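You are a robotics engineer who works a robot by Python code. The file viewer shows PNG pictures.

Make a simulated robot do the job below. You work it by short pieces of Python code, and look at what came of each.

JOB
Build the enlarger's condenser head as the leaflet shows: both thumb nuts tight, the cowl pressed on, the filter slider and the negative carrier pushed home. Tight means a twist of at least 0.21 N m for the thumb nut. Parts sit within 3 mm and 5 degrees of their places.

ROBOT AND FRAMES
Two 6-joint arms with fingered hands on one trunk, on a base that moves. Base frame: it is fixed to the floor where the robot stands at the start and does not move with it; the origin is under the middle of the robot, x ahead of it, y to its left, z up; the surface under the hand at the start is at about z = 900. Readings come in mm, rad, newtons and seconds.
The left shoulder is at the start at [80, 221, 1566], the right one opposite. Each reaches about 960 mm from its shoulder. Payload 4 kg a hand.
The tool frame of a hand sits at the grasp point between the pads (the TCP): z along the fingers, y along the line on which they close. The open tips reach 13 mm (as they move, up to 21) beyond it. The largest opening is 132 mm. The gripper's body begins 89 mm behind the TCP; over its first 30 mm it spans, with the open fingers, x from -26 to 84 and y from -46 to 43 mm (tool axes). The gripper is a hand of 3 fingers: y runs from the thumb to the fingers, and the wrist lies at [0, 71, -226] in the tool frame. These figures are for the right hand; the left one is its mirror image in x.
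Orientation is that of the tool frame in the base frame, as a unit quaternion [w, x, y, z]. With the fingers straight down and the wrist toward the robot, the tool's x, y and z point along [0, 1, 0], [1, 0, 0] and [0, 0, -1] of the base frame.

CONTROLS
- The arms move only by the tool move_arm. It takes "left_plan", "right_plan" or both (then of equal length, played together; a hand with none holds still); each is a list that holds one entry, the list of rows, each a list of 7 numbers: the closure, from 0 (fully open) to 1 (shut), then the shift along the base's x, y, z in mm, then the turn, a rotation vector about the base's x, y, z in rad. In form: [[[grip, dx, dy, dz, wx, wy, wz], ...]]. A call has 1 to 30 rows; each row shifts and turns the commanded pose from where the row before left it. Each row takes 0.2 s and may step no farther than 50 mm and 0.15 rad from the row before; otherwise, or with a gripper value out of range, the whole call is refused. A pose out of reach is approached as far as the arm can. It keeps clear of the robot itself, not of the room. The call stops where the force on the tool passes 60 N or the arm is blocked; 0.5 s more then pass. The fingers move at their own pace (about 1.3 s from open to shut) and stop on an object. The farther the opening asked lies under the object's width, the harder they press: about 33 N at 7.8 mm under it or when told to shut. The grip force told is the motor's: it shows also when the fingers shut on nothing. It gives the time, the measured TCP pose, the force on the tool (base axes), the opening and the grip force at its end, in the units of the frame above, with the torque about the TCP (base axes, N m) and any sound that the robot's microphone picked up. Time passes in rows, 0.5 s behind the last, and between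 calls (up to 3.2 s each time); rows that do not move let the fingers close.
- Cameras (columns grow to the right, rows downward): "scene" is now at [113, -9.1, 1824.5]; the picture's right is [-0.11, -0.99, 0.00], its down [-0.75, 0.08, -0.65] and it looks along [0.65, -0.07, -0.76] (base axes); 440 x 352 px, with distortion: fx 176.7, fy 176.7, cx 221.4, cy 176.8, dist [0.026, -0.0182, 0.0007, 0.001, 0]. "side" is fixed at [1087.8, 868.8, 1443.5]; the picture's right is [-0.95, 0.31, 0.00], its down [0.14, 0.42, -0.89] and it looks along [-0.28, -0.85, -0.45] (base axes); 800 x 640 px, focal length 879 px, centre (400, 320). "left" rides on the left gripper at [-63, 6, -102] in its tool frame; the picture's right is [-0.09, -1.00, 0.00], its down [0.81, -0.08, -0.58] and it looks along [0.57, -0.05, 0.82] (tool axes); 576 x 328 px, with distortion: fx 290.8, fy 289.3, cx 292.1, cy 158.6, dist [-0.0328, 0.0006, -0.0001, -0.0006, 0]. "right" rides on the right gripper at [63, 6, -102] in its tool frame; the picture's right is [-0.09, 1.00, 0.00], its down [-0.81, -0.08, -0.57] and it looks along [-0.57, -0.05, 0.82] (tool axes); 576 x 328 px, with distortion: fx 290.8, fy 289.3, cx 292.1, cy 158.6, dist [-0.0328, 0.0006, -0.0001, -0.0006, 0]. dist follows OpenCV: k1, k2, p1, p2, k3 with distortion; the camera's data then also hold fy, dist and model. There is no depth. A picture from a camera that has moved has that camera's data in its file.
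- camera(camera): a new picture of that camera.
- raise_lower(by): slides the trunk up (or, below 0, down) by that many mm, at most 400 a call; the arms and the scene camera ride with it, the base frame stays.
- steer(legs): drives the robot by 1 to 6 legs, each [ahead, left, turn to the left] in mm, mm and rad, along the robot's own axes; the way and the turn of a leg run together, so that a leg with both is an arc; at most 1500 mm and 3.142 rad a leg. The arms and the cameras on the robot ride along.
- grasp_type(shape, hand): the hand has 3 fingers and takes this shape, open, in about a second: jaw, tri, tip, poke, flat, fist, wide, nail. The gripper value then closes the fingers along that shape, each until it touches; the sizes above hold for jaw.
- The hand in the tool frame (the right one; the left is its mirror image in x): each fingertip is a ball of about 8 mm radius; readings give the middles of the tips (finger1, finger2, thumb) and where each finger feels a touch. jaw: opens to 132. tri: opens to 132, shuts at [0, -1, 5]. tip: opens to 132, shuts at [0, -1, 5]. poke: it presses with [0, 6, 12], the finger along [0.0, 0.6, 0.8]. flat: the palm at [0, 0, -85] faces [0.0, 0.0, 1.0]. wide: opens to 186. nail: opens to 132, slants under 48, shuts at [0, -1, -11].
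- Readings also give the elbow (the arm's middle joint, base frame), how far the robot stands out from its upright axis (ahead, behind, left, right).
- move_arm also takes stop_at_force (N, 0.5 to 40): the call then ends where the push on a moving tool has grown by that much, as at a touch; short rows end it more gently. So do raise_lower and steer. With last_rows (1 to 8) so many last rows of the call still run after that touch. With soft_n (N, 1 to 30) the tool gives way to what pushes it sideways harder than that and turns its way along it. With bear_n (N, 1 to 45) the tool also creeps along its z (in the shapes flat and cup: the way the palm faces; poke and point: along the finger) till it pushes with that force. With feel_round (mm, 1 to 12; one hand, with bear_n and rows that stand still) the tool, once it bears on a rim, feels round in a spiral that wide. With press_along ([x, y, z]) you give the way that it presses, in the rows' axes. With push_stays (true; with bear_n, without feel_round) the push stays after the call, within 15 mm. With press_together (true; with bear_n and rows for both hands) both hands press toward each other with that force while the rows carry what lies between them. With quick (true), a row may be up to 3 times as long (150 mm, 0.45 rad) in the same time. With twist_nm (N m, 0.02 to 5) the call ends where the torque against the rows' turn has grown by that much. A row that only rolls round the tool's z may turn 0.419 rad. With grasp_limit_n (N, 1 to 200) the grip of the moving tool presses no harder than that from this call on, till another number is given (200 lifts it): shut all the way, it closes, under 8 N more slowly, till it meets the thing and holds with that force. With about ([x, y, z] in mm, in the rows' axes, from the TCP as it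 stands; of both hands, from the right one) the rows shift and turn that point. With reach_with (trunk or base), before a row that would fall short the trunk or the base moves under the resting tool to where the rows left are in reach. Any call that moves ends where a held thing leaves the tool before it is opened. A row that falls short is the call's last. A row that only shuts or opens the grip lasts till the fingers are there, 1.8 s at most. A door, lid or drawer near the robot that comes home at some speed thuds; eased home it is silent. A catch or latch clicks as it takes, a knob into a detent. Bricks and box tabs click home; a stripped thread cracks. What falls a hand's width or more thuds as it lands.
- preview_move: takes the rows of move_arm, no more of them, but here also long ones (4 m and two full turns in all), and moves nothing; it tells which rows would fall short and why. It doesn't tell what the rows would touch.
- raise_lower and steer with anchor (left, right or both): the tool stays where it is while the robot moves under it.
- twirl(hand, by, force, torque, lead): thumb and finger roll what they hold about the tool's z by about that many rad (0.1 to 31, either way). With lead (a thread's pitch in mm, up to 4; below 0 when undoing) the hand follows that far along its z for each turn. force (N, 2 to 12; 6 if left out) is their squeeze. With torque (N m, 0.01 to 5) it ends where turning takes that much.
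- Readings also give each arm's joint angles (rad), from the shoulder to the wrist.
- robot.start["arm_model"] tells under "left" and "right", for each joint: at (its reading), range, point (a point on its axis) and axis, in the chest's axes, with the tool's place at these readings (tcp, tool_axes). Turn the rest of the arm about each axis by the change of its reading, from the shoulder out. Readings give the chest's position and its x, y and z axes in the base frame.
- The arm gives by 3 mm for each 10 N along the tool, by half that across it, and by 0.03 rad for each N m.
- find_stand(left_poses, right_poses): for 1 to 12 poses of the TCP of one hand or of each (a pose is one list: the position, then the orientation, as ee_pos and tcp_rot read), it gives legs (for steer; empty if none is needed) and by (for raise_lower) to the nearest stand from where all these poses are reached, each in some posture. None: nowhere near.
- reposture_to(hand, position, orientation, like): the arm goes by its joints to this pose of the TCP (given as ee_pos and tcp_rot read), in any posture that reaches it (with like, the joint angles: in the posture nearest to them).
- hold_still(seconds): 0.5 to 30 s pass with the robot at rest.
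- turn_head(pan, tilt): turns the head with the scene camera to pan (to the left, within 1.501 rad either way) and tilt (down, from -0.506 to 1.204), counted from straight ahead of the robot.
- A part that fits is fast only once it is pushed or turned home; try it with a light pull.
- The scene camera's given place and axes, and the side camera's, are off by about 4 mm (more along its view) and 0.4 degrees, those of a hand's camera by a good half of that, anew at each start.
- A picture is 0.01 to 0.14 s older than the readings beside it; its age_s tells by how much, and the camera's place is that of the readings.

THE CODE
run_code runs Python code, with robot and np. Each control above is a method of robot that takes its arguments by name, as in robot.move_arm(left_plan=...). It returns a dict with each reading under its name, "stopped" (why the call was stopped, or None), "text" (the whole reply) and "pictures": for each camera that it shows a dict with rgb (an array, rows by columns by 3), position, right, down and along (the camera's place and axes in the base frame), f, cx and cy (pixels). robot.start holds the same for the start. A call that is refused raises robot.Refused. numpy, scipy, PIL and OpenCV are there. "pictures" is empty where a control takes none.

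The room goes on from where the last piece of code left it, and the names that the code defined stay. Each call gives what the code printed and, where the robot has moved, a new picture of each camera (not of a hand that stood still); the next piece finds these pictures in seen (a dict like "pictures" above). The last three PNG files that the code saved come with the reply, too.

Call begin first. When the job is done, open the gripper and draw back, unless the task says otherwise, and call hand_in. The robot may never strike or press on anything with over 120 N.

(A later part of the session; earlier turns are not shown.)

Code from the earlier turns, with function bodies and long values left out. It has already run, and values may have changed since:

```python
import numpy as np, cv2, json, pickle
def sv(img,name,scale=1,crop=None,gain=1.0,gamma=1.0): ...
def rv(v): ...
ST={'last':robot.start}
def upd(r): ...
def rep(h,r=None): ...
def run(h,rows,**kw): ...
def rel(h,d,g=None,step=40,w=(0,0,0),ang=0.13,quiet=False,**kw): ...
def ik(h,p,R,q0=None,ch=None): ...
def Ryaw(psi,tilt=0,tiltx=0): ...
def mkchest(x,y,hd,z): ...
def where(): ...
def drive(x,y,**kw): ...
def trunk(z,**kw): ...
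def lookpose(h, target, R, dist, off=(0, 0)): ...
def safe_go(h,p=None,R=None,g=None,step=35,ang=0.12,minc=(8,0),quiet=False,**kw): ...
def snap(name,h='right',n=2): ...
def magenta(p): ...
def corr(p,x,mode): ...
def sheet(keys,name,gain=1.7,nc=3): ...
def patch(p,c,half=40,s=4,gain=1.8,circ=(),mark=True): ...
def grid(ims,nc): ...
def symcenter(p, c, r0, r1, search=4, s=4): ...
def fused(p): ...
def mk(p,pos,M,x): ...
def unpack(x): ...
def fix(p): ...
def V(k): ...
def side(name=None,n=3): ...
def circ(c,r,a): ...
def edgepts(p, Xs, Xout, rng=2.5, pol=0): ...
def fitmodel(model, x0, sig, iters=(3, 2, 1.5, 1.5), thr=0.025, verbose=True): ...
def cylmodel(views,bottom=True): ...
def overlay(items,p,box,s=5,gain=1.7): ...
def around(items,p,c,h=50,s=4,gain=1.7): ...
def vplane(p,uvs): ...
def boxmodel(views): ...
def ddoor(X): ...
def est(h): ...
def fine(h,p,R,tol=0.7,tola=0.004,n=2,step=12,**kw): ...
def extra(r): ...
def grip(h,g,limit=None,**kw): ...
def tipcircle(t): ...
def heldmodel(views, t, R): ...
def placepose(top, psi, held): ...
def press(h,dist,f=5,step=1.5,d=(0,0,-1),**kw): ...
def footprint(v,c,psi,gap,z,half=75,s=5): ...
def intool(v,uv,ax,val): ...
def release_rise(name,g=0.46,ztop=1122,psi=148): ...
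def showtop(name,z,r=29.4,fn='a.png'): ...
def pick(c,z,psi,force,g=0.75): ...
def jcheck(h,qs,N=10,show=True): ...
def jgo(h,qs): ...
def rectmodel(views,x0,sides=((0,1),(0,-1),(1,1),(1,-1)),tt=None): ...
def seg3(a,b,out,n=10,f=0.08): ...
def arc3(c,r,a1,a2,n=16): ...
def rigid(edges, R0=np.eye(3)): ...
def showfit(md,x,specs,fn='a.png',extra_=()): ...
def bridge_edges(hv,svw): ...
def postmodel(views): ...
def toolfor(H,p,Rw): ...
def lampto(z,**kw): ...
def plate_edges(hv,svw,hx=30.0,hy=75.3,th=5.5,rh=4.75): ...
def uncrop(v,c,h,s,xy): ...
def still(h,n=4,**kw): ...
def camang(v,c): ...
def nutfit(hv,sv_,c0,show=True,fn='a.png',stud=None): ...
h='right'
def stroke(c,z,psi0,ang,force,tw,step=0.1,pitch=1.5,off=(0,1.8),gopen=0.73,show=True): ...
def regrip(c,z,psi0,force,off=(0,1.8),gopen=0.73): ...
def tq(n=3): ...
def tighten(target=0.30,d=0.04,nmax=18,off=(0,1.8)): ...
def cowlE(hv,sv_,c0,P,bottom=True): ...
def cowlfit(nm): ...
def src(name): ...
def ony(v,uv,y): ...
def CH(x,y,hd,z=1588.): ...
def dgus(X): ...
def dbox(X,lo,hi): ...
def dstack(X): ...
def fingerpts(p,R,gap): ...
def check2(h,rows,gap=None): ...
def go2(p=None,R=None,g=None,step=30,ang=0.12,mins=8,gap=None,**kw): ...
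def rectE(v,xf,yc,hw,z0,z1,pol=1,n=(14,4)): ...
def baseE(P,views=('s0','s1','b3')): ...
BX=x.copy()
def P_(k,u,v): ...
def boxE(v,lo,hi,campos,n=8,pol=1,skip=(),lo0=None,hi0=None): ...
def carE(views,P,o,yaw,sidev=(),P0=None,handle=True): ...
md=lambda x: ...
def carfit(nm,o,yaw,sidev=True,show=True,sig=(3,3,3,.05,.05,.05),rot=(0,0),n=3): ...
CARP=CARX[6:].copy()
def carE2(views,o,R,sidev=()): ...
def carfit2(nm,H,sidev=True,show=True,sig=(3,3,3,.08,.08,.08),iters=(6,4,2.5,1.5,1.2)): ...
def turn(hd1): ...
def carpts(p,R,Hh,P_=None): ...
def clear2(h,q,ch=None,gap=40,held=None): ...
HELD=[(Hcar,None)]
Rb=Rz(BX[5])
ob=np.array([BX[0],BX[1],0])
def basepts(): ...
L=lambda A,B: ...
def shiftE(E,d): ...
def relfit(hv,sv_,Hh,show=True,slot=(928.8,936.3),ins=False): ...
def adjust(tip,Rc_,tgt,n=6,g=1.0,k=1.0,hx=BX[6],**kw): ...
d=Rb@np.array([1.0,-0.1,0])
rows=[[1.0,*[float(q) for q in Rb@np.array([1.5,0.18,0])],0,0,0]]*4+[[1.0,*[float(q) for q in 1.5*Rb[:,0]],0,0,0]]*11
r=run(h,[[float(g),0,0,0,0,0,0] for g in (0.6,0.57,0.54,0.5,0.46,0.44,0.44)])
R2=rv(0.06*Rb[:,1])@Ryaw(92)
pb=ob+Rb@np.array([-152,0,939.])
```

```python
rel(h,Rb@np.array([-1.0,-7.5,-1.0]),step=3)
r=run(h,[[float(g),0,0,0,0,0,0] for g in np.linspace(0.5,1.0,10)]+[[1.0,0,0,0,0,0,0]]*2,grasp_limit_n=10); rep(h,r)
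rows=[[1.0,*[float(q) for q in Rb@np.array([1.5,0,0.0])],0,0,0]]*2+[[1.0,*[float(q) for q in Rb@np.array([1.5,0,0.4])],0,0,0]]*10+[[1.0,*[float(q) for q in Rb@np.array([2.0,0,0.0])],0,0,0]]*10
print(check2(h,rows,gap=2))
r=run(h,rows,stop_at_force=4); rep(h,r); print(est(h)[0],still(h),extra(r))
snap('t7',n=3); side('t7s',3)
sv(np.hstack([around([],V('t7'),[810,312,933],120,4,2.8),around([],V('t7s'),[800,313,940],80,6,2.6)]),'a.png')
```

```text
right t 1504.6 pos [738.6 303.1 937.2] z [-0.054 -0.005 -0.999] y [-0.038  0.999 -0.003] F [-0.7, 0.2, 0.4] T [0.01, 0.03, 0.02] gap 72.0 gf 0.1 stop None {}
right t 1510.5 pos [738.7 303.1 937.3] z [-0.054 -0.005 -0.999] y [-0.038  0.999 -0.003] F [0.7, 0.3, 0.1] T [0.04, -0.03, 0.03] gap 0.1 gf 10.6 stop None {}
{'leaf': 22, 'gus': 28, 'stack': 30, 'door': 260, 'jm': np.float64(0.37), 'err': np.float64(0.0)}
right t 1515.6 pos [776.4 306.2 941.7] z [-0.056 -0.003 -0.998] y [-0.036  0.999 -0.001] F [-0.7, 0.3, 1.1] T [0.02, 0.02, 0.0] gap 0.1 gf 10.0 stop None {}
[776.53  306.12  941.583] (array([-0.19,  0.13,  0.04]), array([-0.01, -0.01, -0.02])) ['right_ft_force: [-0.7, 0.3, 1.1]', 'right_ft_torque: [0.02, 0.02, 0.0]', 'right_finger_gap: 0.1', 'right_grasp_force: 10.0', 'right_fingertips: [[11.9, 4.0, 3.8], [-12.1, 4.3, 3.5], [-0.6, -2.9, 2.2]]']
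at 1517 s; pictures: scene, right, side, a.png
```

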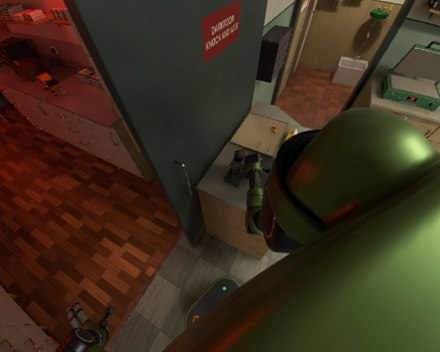

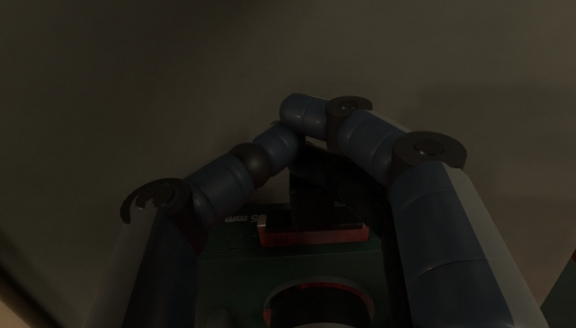

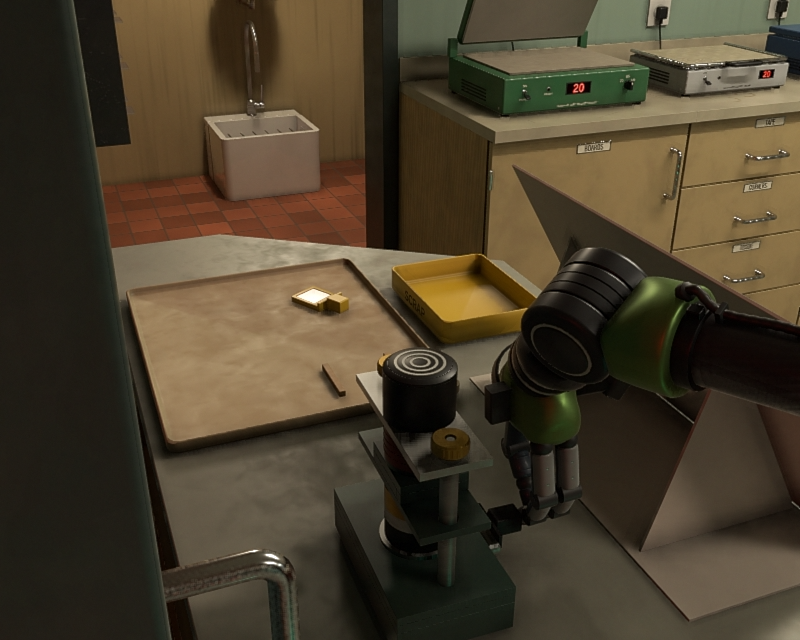

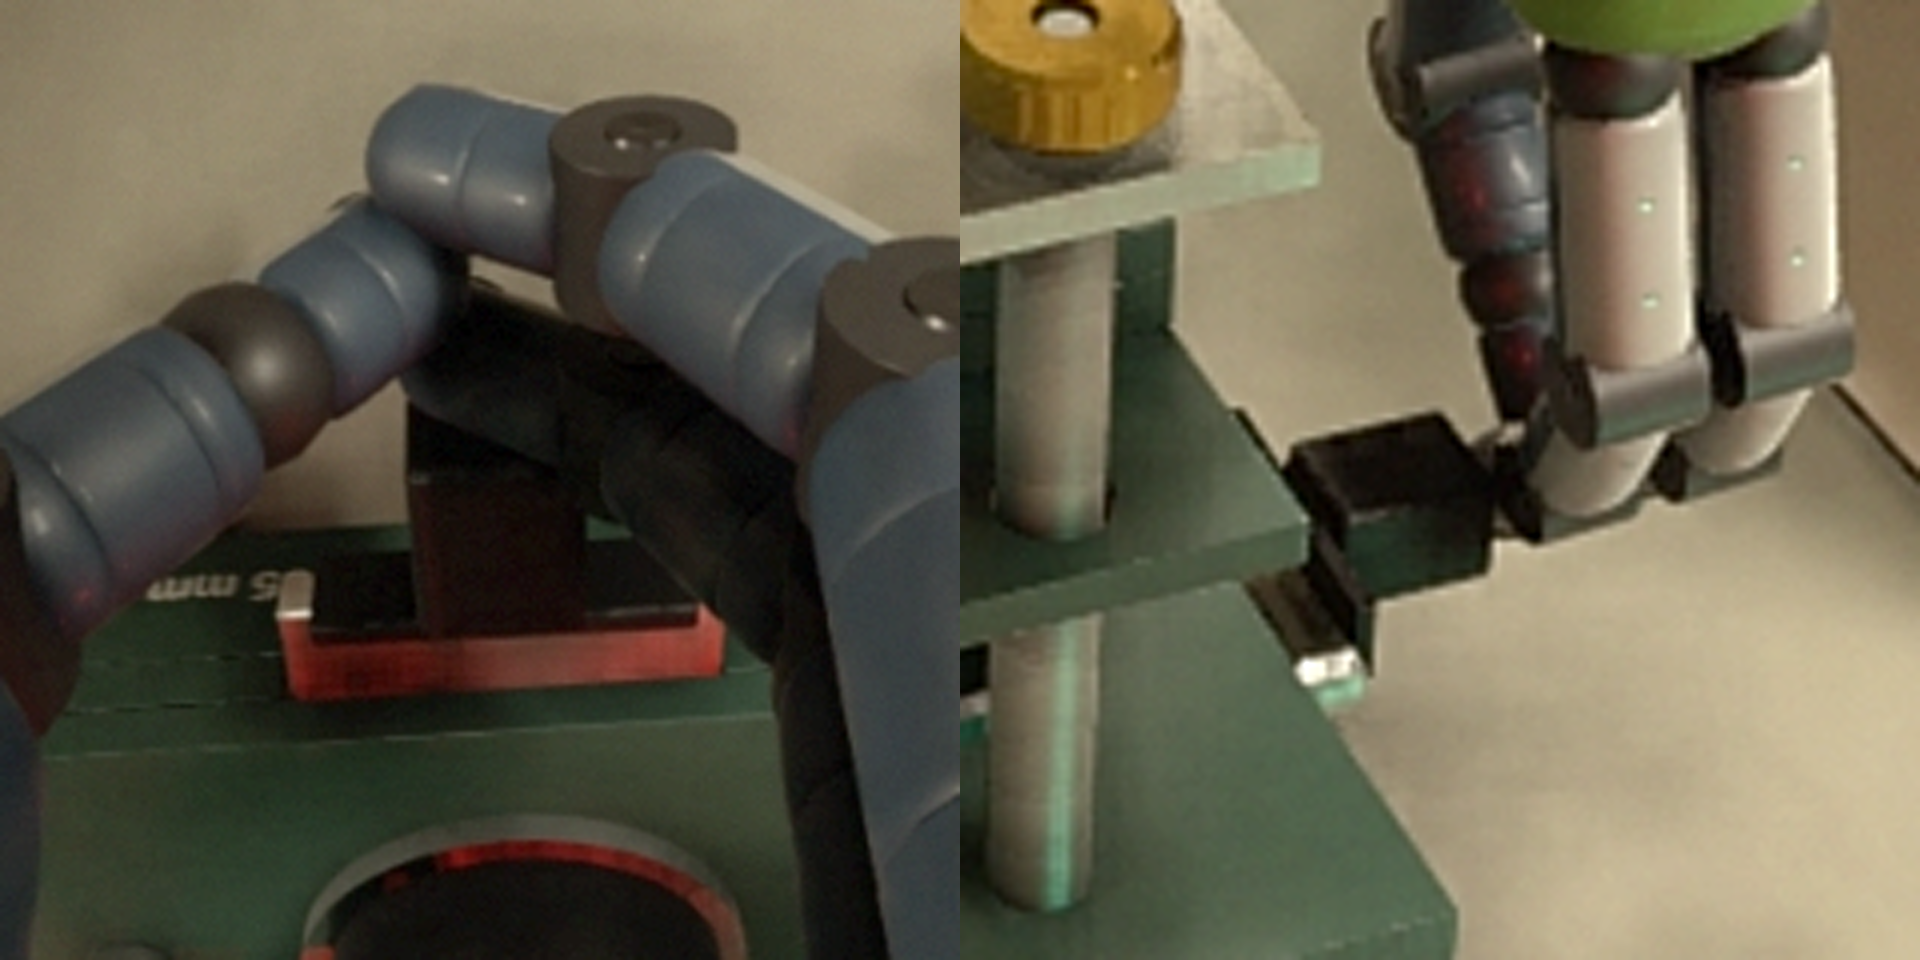

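```python
rows=[[1.0,*[float(q) for q in Rb@np.array([1.0,0.3,-0.3])],0,0,0]]*4+[[1.0,*[float(q) for q in Rb@np.array([1.0,0,0.0])],0,0,0]]*16
print(check2(h,rows,gap=2))
r=run(h,rows,stop_at_force=6); rep(h,r); print(est(h)[0],extra(r),still(h))
snap('t8',n=3); side('t8s',3)
sv(np.hstack([around([],V('t8'),[820,312,933],96,5,3.2),around([],V('t8s'),[820,313,940],60,8,2.8)]),'a.png')
```

```text
{'leaf': 50, 'gus': 55, 'stack': 11, 'door': 240, 'jm': np.float64(0.46), 'err': np.float64(0.0)}
right t 1521.2 pos [790.8 305.1 942.8] z [-0.056 -0.003 -0.998] y [-0.038  0.999 -0.001] F [-3.3, 0.5, 0.7] T [0.0, -0.01, 0.05] gap 0.1 gf 10.2 stop stopped in row 20 (right hand): the force on the tool changed by as much as was asked; the commanded pose now lies on the row's line, as far along as the tool got {}
[791.391 305.776 941.691] ['right_ft_force: [-3.3, 0.5, 0.7]', 'right_ft_torque: [0.0, -0.01, 0.05]', 'right_finger_gap: 0.1', 'right_grasp_force: 10.2', 'right_fingertips: [[11.9, 4.0, 3.8], [-12.1, 4.3, 3.5], [-0.6, -2.9, 2.2]]', "stopped in row 20 (right hand): the force on the tool changed by as much as was asked; the commanded pose now lies on the row's line, as far along as the tool got"] (array([-3.16,  0.23,  0.46]), array([ 0.02, -0.03,  0.1 ]))
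at 1522 s; pictures: scene, right, side, a.png
```

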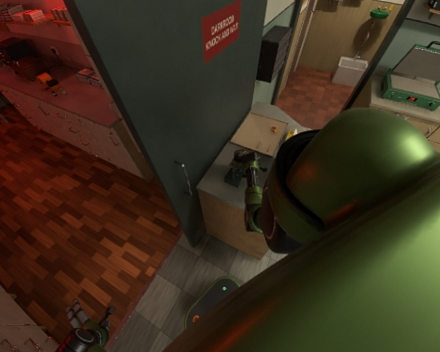

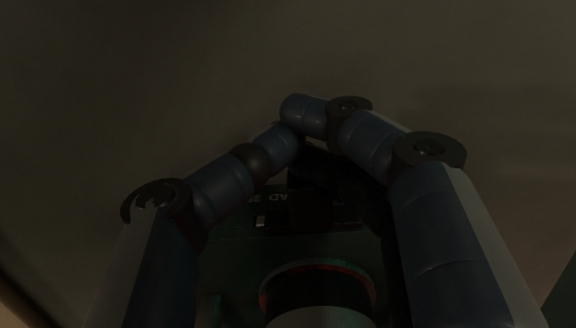

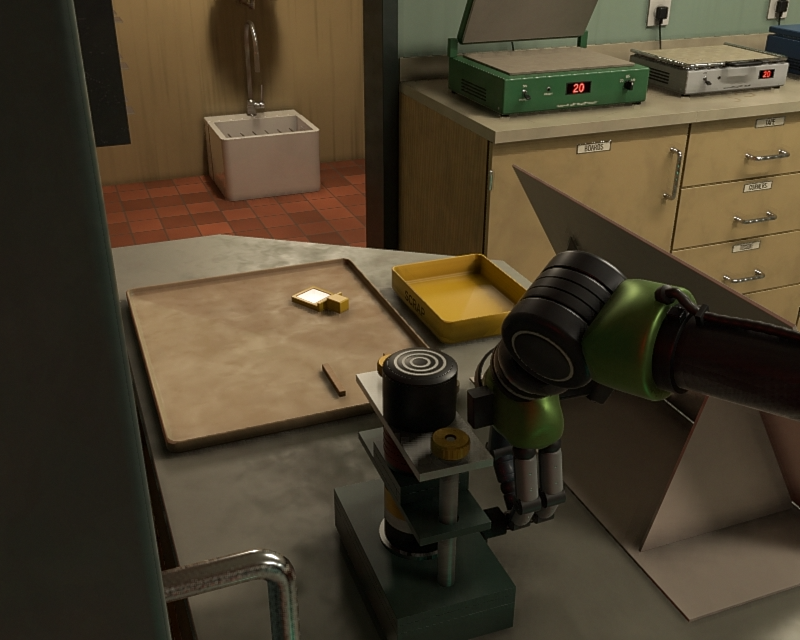

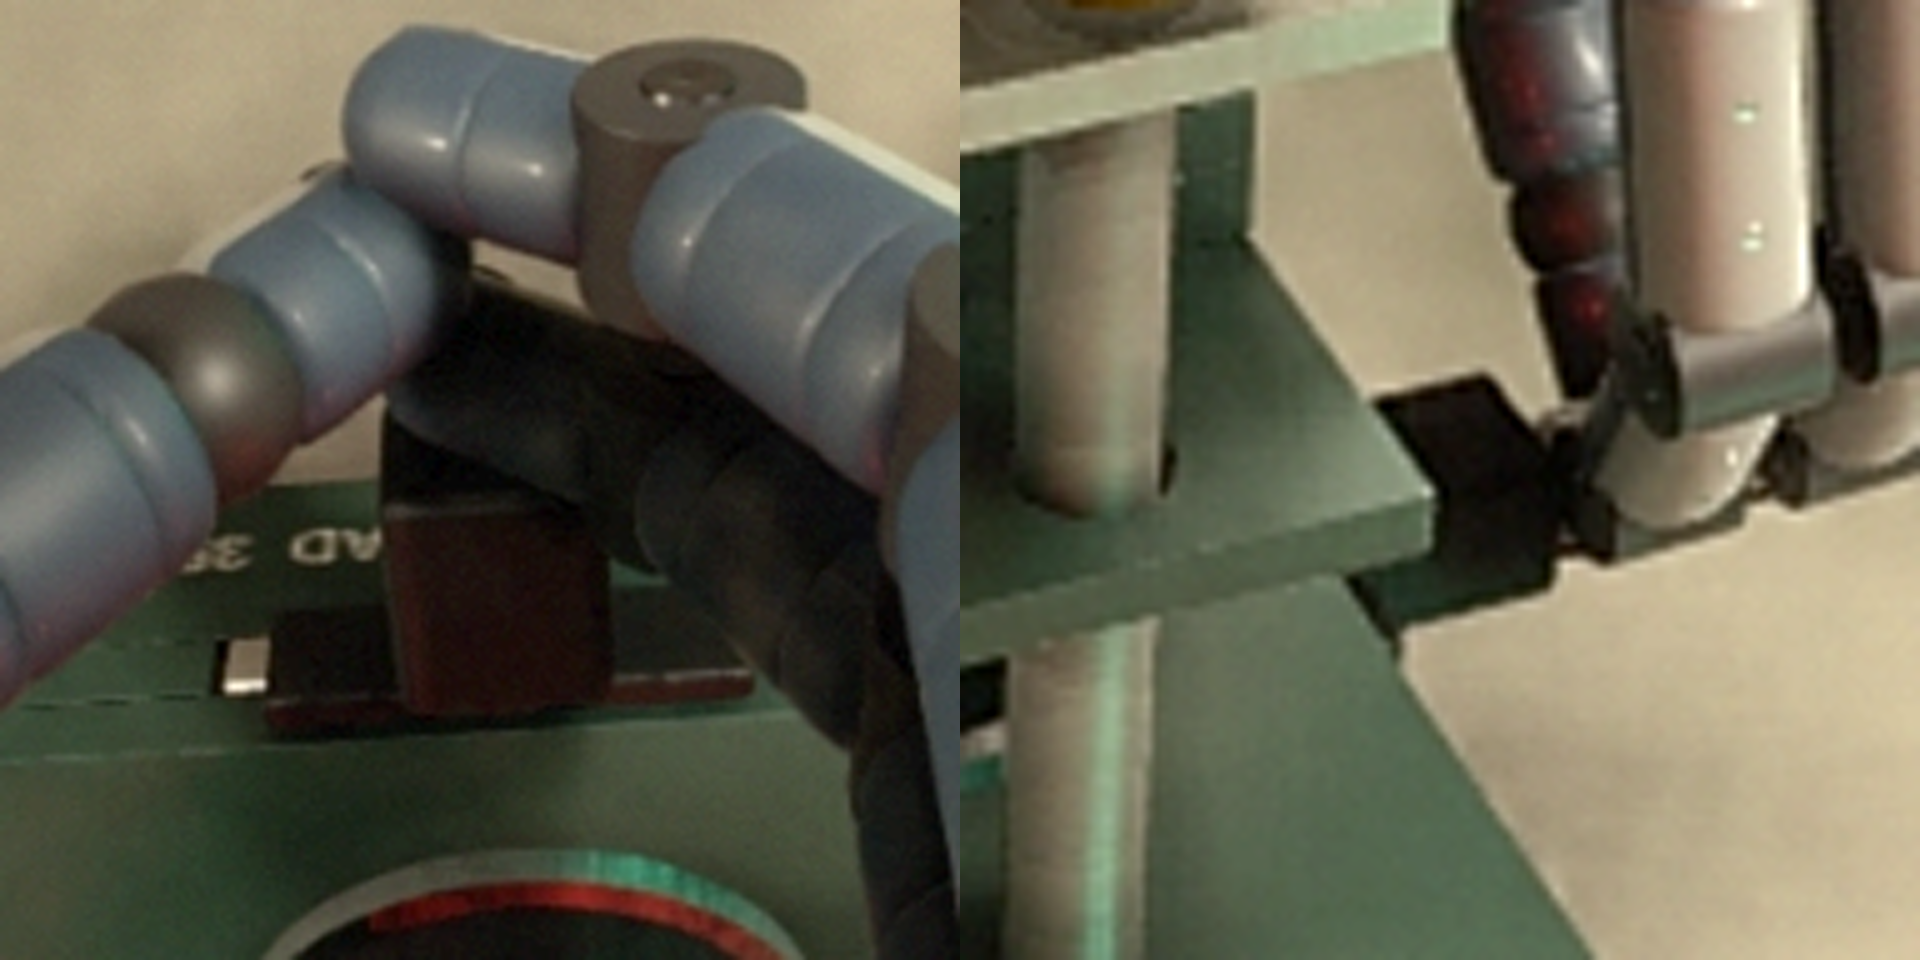

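```python
r=run(h,[[1.0,*[float(q) for q in Rb@np.array([0.7,0,0.0])],0,0,0]]*8,stop_at_force=5); rep(h,r); print(est(h)[0],[l for l in extra(r) if 'hear' in l],still(h))
snap('t9',n=3)
rel(h,Rb@np.array([-28,5,12.]),step=6)
r=run(h,[[0.45,0,0,0,0,0,0]]*3)
rel(h,Rb@np.array([15,0,10.]),step=6)
snap('t10',n=4); side('t10s',4)
t,R=est(h)
Lc=lambda A,B:np.linspace(A,B,10)@Rb.T+ob+Rb@np.array([-BX[6]+1.3,0,935.2])
L_,w_,th,ft,fw,fh,hl,hw2,hh,hb=CARP[:10]
hm=[Lc([-ft-hl,-hw2,hh],[-ft-hl,hw2,hh]),Lc([-ft-hl,-hw2,-6],[-ft-hl,hw2,-6]),Lc([-ft-hl,hw2,hh],[-ft,hw2,hh]),Lc([-ft-hl,-hw2,hh],[-ft,-hw2,hh]),Lc([-1.3,-fw,6.5],[-1.3,fw,6.5])]
sv(np.hstack([around(basepts()+hm,V('t10'),[830,312,933],80,6,3.2),around(basepts()+hm,V('t10s'),[825,313,940],48,10,2.8)]),'a.png')
sv(np.hstack([around([],V('t8'),[830,312,933],80,6,3.2),around([],V('t9'),[830,312,933],80,6,3.2)]),'b.png')
```

```text
right t 1524.1 pos [791.  305.6 942.7] z [-0.056 -0.003 -0.998] y [-0.038  0.999 -0.001] F [-5.8, -0.6, -0.4] T [0.05, -0.03, 0.05] gap 0.1 gf 9.9 stop stopped in row 8 (right hand): the force on the tool changed by as much as was asked; the commanded pose now lies on the row's line, as far along as the tool got {'right_touch': [None, [-14.3, 7.7, 0.5], None]}
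[791.614 306.237 941.526] [] (array([-5.1 , -0.55,  0.62]), array([-0.03,  0.01,  0.02]))
right t 1526.6 pos [765.  309.9 952.8] z [-0.054 -0.005 -0.999] y [-0.036  0.999 -0.003] F [-0.2, -0.3, 0.1] T [0.0, 0.02, -0.02] gap 0.1 gf 9.8 stop None {}
right t 1529.5 pos [780.2 312.2 961.7] z [-0.056 -0.005 -0.998] y [-0.036  0.999 -0.003] F [-0.3, 0.3, -0.4] T [-0.01, 0.01, 0.0] gap 72.6 gf 0.1 stop None {}
at 1530 s; pictures: scene, right, side, a.png, b.png
```

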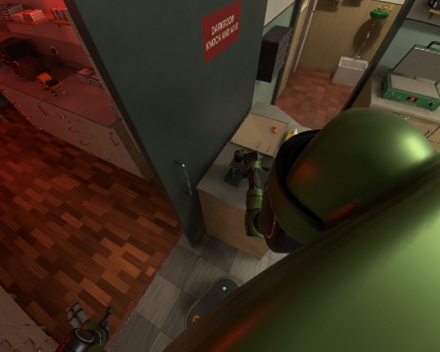

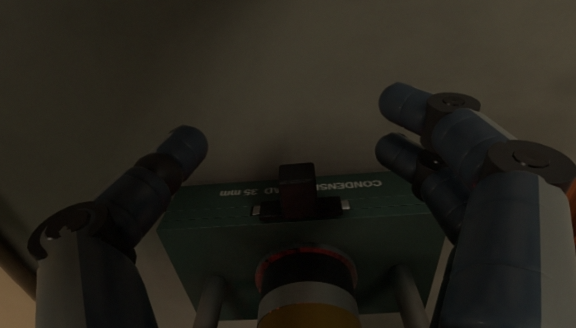

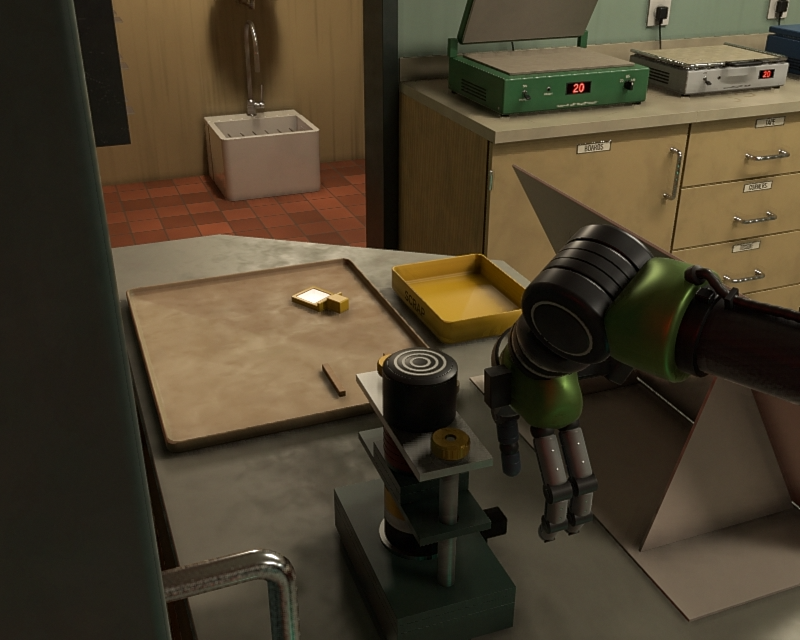

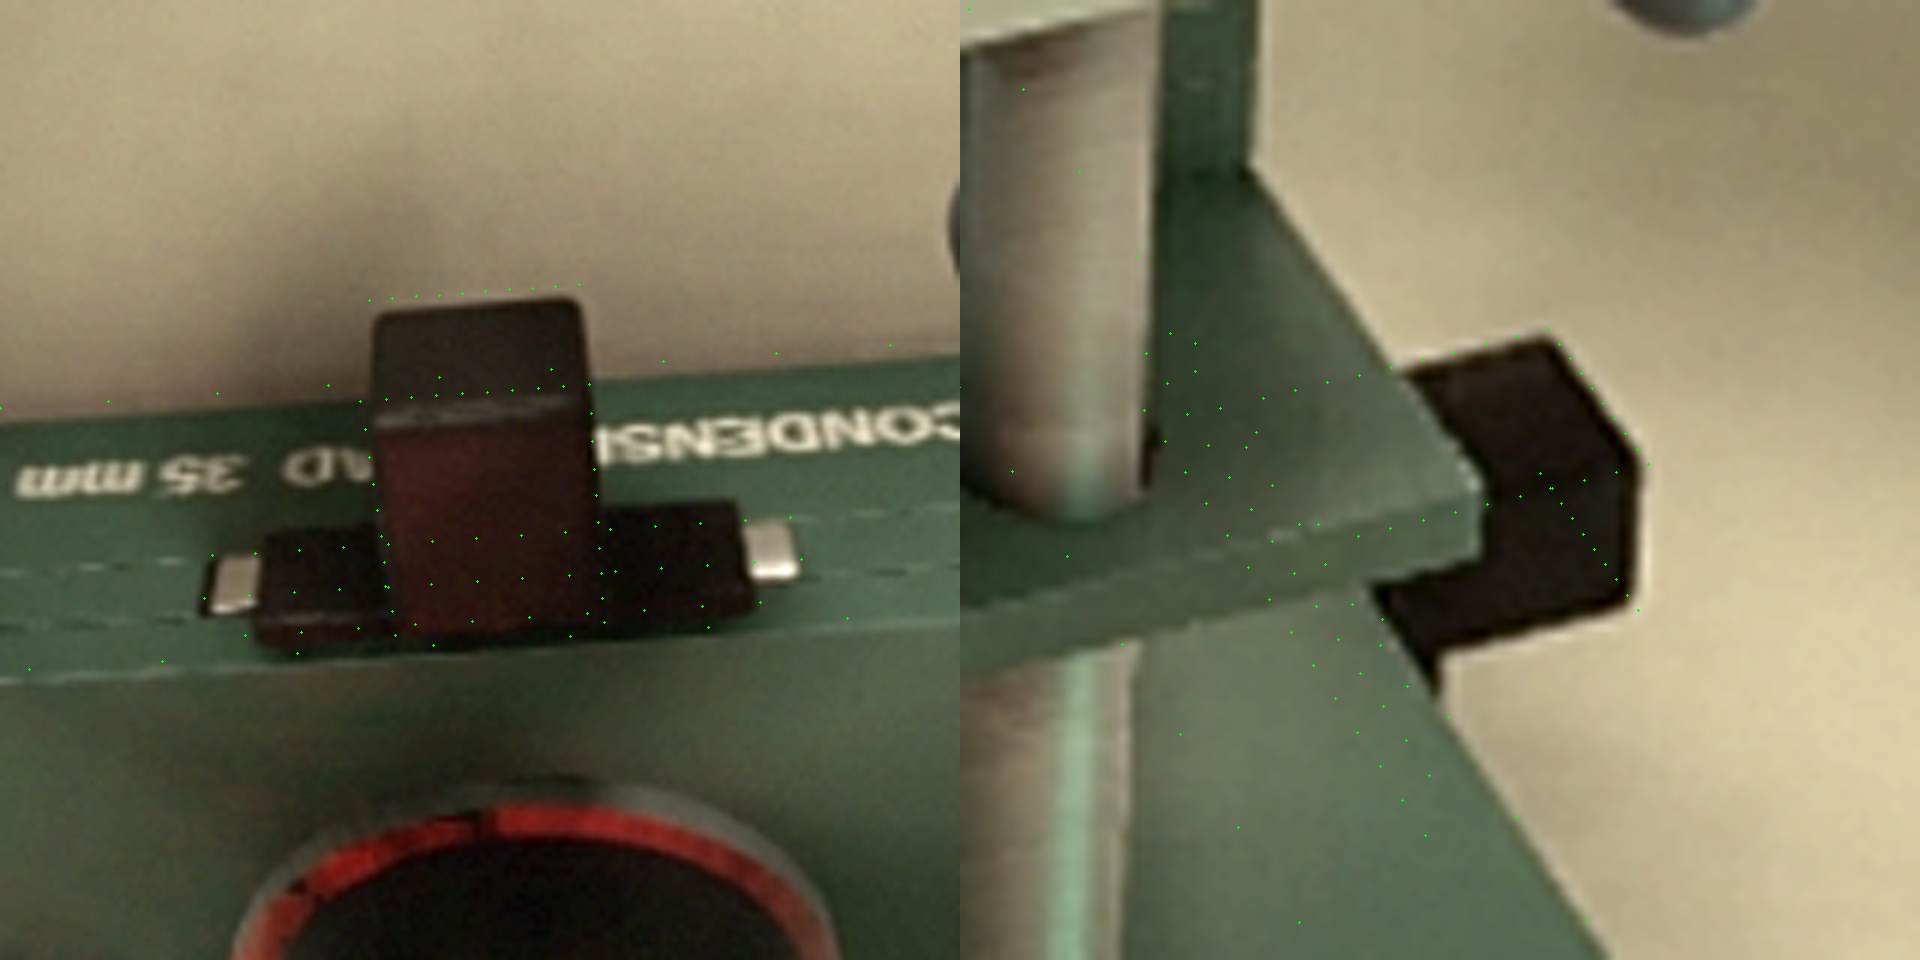

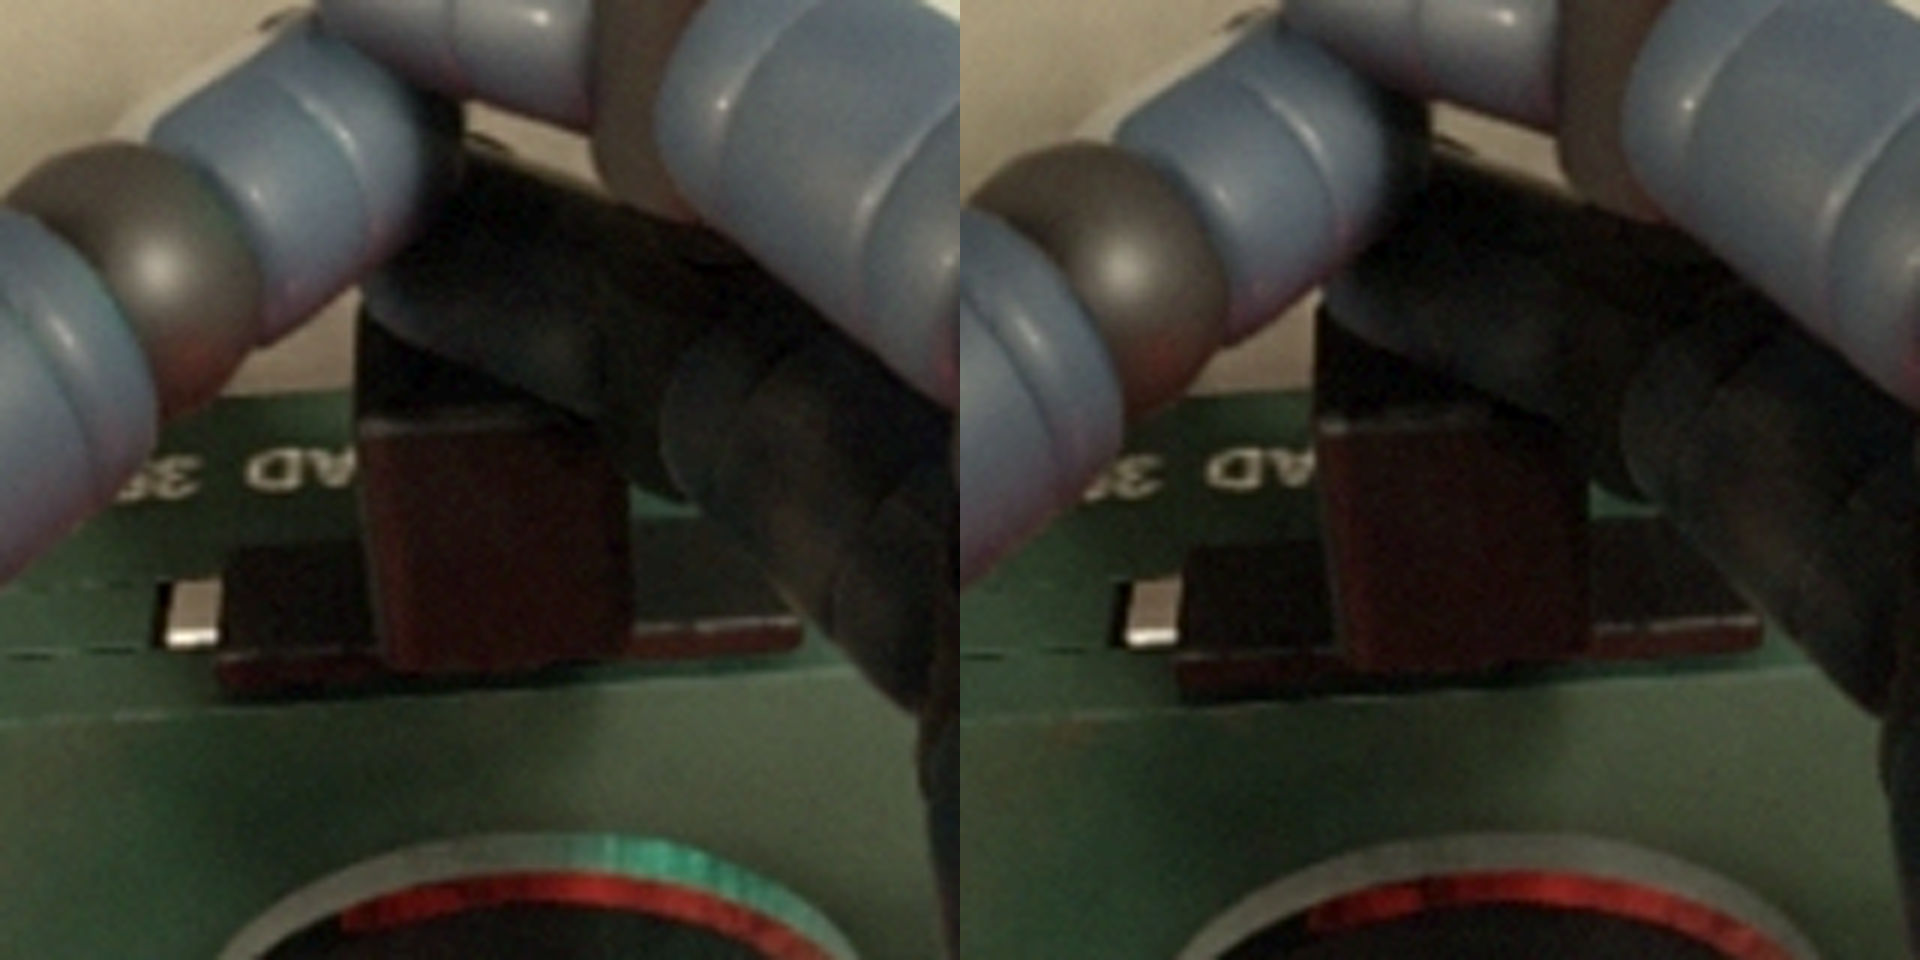

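```python
ok=go2([765,380,985],Ryaw(92),step=15,gap=72)
if ok: ok=go2([770,540,1020],Ryaw(92),step=25,gap=72)
if ok: ok=go2([840,622,1125],Ryaw(105),step=30,gap=72)
if ok:
    drive(50,1035)
    turn(1.57)
    upd(robot.turn_head(pan=-0.55,tilt=0.8))
    drive(20,-240)
    turn(0.886)
print(ST['last']['stopped'],est(h)[0])
```

```text
{'leaf': 44, 'gus': 45, 'stack': 30, 'door': 260, 'jm': np.float64(0.42), 'err': np.float64(0.0)}
right t 1531.1 pos [763.8 379.8 986.9] z [-0.     0.004 -1.   ] y [-0.036  0.999  0.004] F [0.9, 0.8, 0.5] T [-0.01, 0.01, -0.03] gap 72.6 gf 0.1 stop None {}
{'leaf': 40, 'gus': 61, 'stack': 49, 'door': 266, 'jm': np.float64(0.44), 'err': np.float64(0.0)}
right t 1533.7 pos [ 770.6  538.8 1020.7] z [-0.004 -0.    -1.   ] y [-0.036  0.999  0.   ] F [-0.3, 0.0, 0.2] T [-0.04, 0.0, -0.01] gap 72.6 gf 0.1 stop None {}
{'leaf': 112, 'gus': 186, 'stack': 109, 'door': 203, 'jm': np.float64(0.27), 'err': np.float64(0.0)}
right t 1535.5 pos [ 840.4  623.7 1122. ] z [ 0.004 -0.001 -1.   ] y [-0.258  0.966 -0.003] F [0.3, -0.7, 0.3] T [-0.01, -0.02, -0.02] gap 72.6 gf 0.1 stop None {}
drive None [46.1, 1033.7, -0.286] [46.6, 1034.4, 1587.6] [453.0, 290.0, 347.0, 382.0]
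turn None [48.3, 1033.0, 1.526] [454.0, 290.0, 348.0, 382.0]
drive None [13.6, -221.2, 1.51] [13.4, -219.8, 1587.9] [455.0, 290.0, 348.0, 382.0]
turn None [13.6, -220.4, 0.877] [454.0, 290.0, 348.0, 382.0]
None [ 502.117 -123.887 1122.283]
at 1554 s; pictures: scene, right, left, side
```

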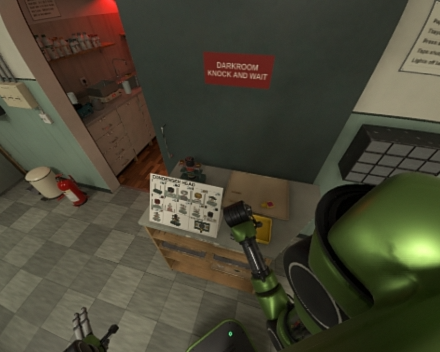

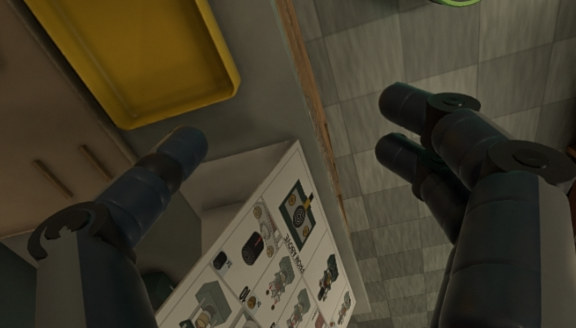

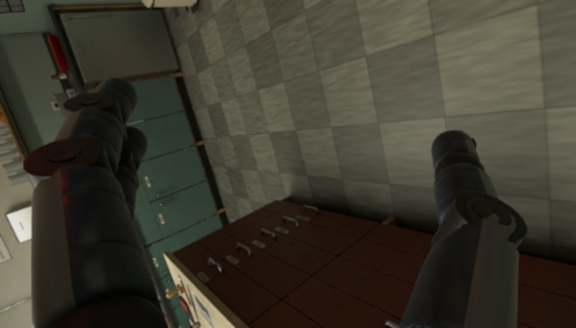

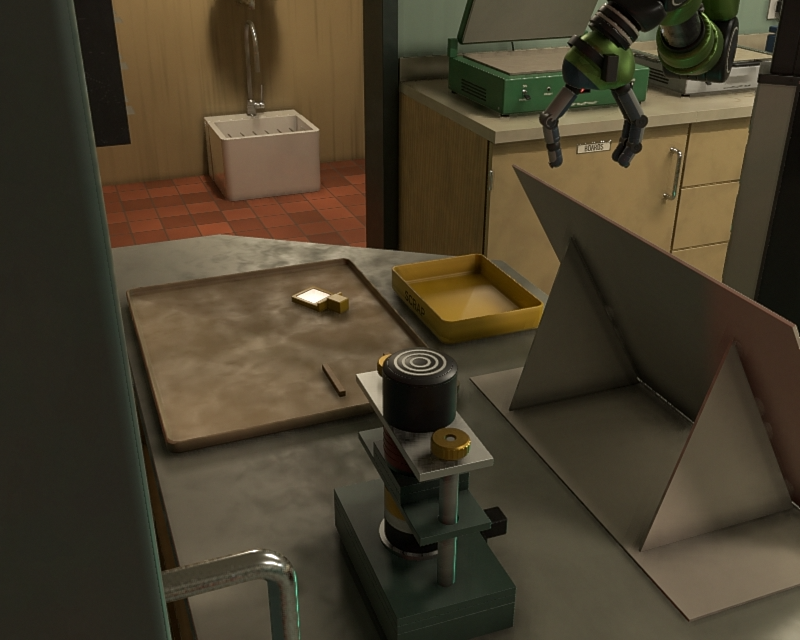

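```python
q0=np.array([0.5,0.4,0,1.2,-0.6,-1.5,-1.5])
for by in (-200,-130,-60,10,80):
    ch=CH(200,by,0.88,1587); s=''
    for p,ps in [((822,-208,922),60),((825,-215,965),60),((783,306,1020),119),((822,308,1020),119),((783,306,1080),119),((800,312,1020),92)]:
        q,e,m=ik(h,np.array(p,float),Ryaw(ps),q0,ch); c=clear2(h,q,ch,gap=20); s+=' | e%.0f m%.2f L%d S%d'%(e,m,c['leaf'],c['stack'])
    print(by,s)
```

```text
-200  | e0 m0.07 L154 S334 | e9 m0.00 L165 S353 | e57 m0.18 L19 S66 | e69 m0.18 L46 S34 | e40 m0.18 L24 S69 | e78 m0.18 L14 S66
-130  | e0 m0.13 L127 S334 | e0 m0.03 L135 S350 | e19 m0.18 L34 S44 | e32 m0.18 L62 S16 | e2 m0.18 L38 S50 | e42 m0.18 L31 S42
-60  | e0 m0.21 L98 S334 | e0 m0.11 L106 S350 | e0 m0.24 L43 S33 | e0 m0.36 L78 S-3 | e0 m0.07 L38 S49 | e7 m0.18 L50 S22
10  | e0 m0.31 L69 S334 | e0 m0.22 L77 S350 | e0 m0.15 L43 S33 | e0 m0.22 L51 S-3 | e0 m0.01 L38 S49 | e0 m0.00 L54 S17
80  | e0 m0.42 L40 S334 | e0 m0.32 L50 S345 | e0 m0.13 L33 S33 | e0 m0.19 L31 S-3 | e0 m0.00 L38 S49 | e15 m0.00 L31 S10
at 1554 s; pictures: none, as the robot has not moved
```

```python
drive(198,-225)
ok=go2([830,-370,1070],Ryaw(110),step=30,gap=72)
if ok:
    drive(200,-55)
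    ok=go2([845,-235,975],Ryaw(100),g=0.2,step=25)
if ok: snap('f0',n=4)
if ok: ok=go2([828,-216,960],Ryaw(60),step=20)
if ok:
    snap('f1',n=4); side('f1s',3)
    sv(np.hstack([around([],V('f0'),[838,-232,914],96,5,2.0),around([],V('f1'),[838,-232,914],96,5,2.0)]),'a.png')
    sv(around([],V('chk'),[838,-232,914],40,16,1.2),'b.png')
```

```text
drive None [196.5, -226.3, 0.874] [201.7, -227.8, 1587.3] [455.0, 290.0, 346.0, 383.0]
{'leaf': 120, 'gus': 212, 'stack': 402, 'door': 267, 'jm': np.float64(0.29), 'err': np.float64(0.0)}
right t 1558.9 pos [ 827.7 -370.1 1071. ] z [-0.001 -0.004 -1.   ] y [-0.341  0.94  -0.004] F [-0.7, 0.0, -0.5] T [-0.05, 0.03, 0.0] gap 72.6 gf 0.1 stop None {}
drive None [205.4, -56.5, 0.876] [203.7, -52.9, 1586.5] [456.0, 290.0, 348.0, 642.0]
{'leaf': 111, 'gus': 211, 'stack': 351, 'door': 243, 'jm': np.float64(0.4), 'err': np.float64(0.0)}
right t 1562.4 pos [ 845.1 -238.   974.5] z [-0.002  0.004 -1.   ] y [-0.173  0.985  0.004] F [-0.3, -0.3, -0.2] T [-0.02, 0.0, 0.01] gap 106.2 gf 0.0 stop None {}
{'leaf': 105, 'gus': 208, 'stack': 349, 'door': 212, 'jm': np.float64(0.13), 'err': np.float64(0.0)}
right t 1564.3 pos [ 827.1 -215.7  960. ] z [ 0.006 -0.008 -1.   ] y [ 0.497  0.868 -0.004] F [0.9, 0.9, -0.1] T [-0.04, -0.01, 0.02] gap 106.2 gf 0.1 stop None {}
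at 1564 s; pictures: scene, right, left, side, a.png, b.png
```

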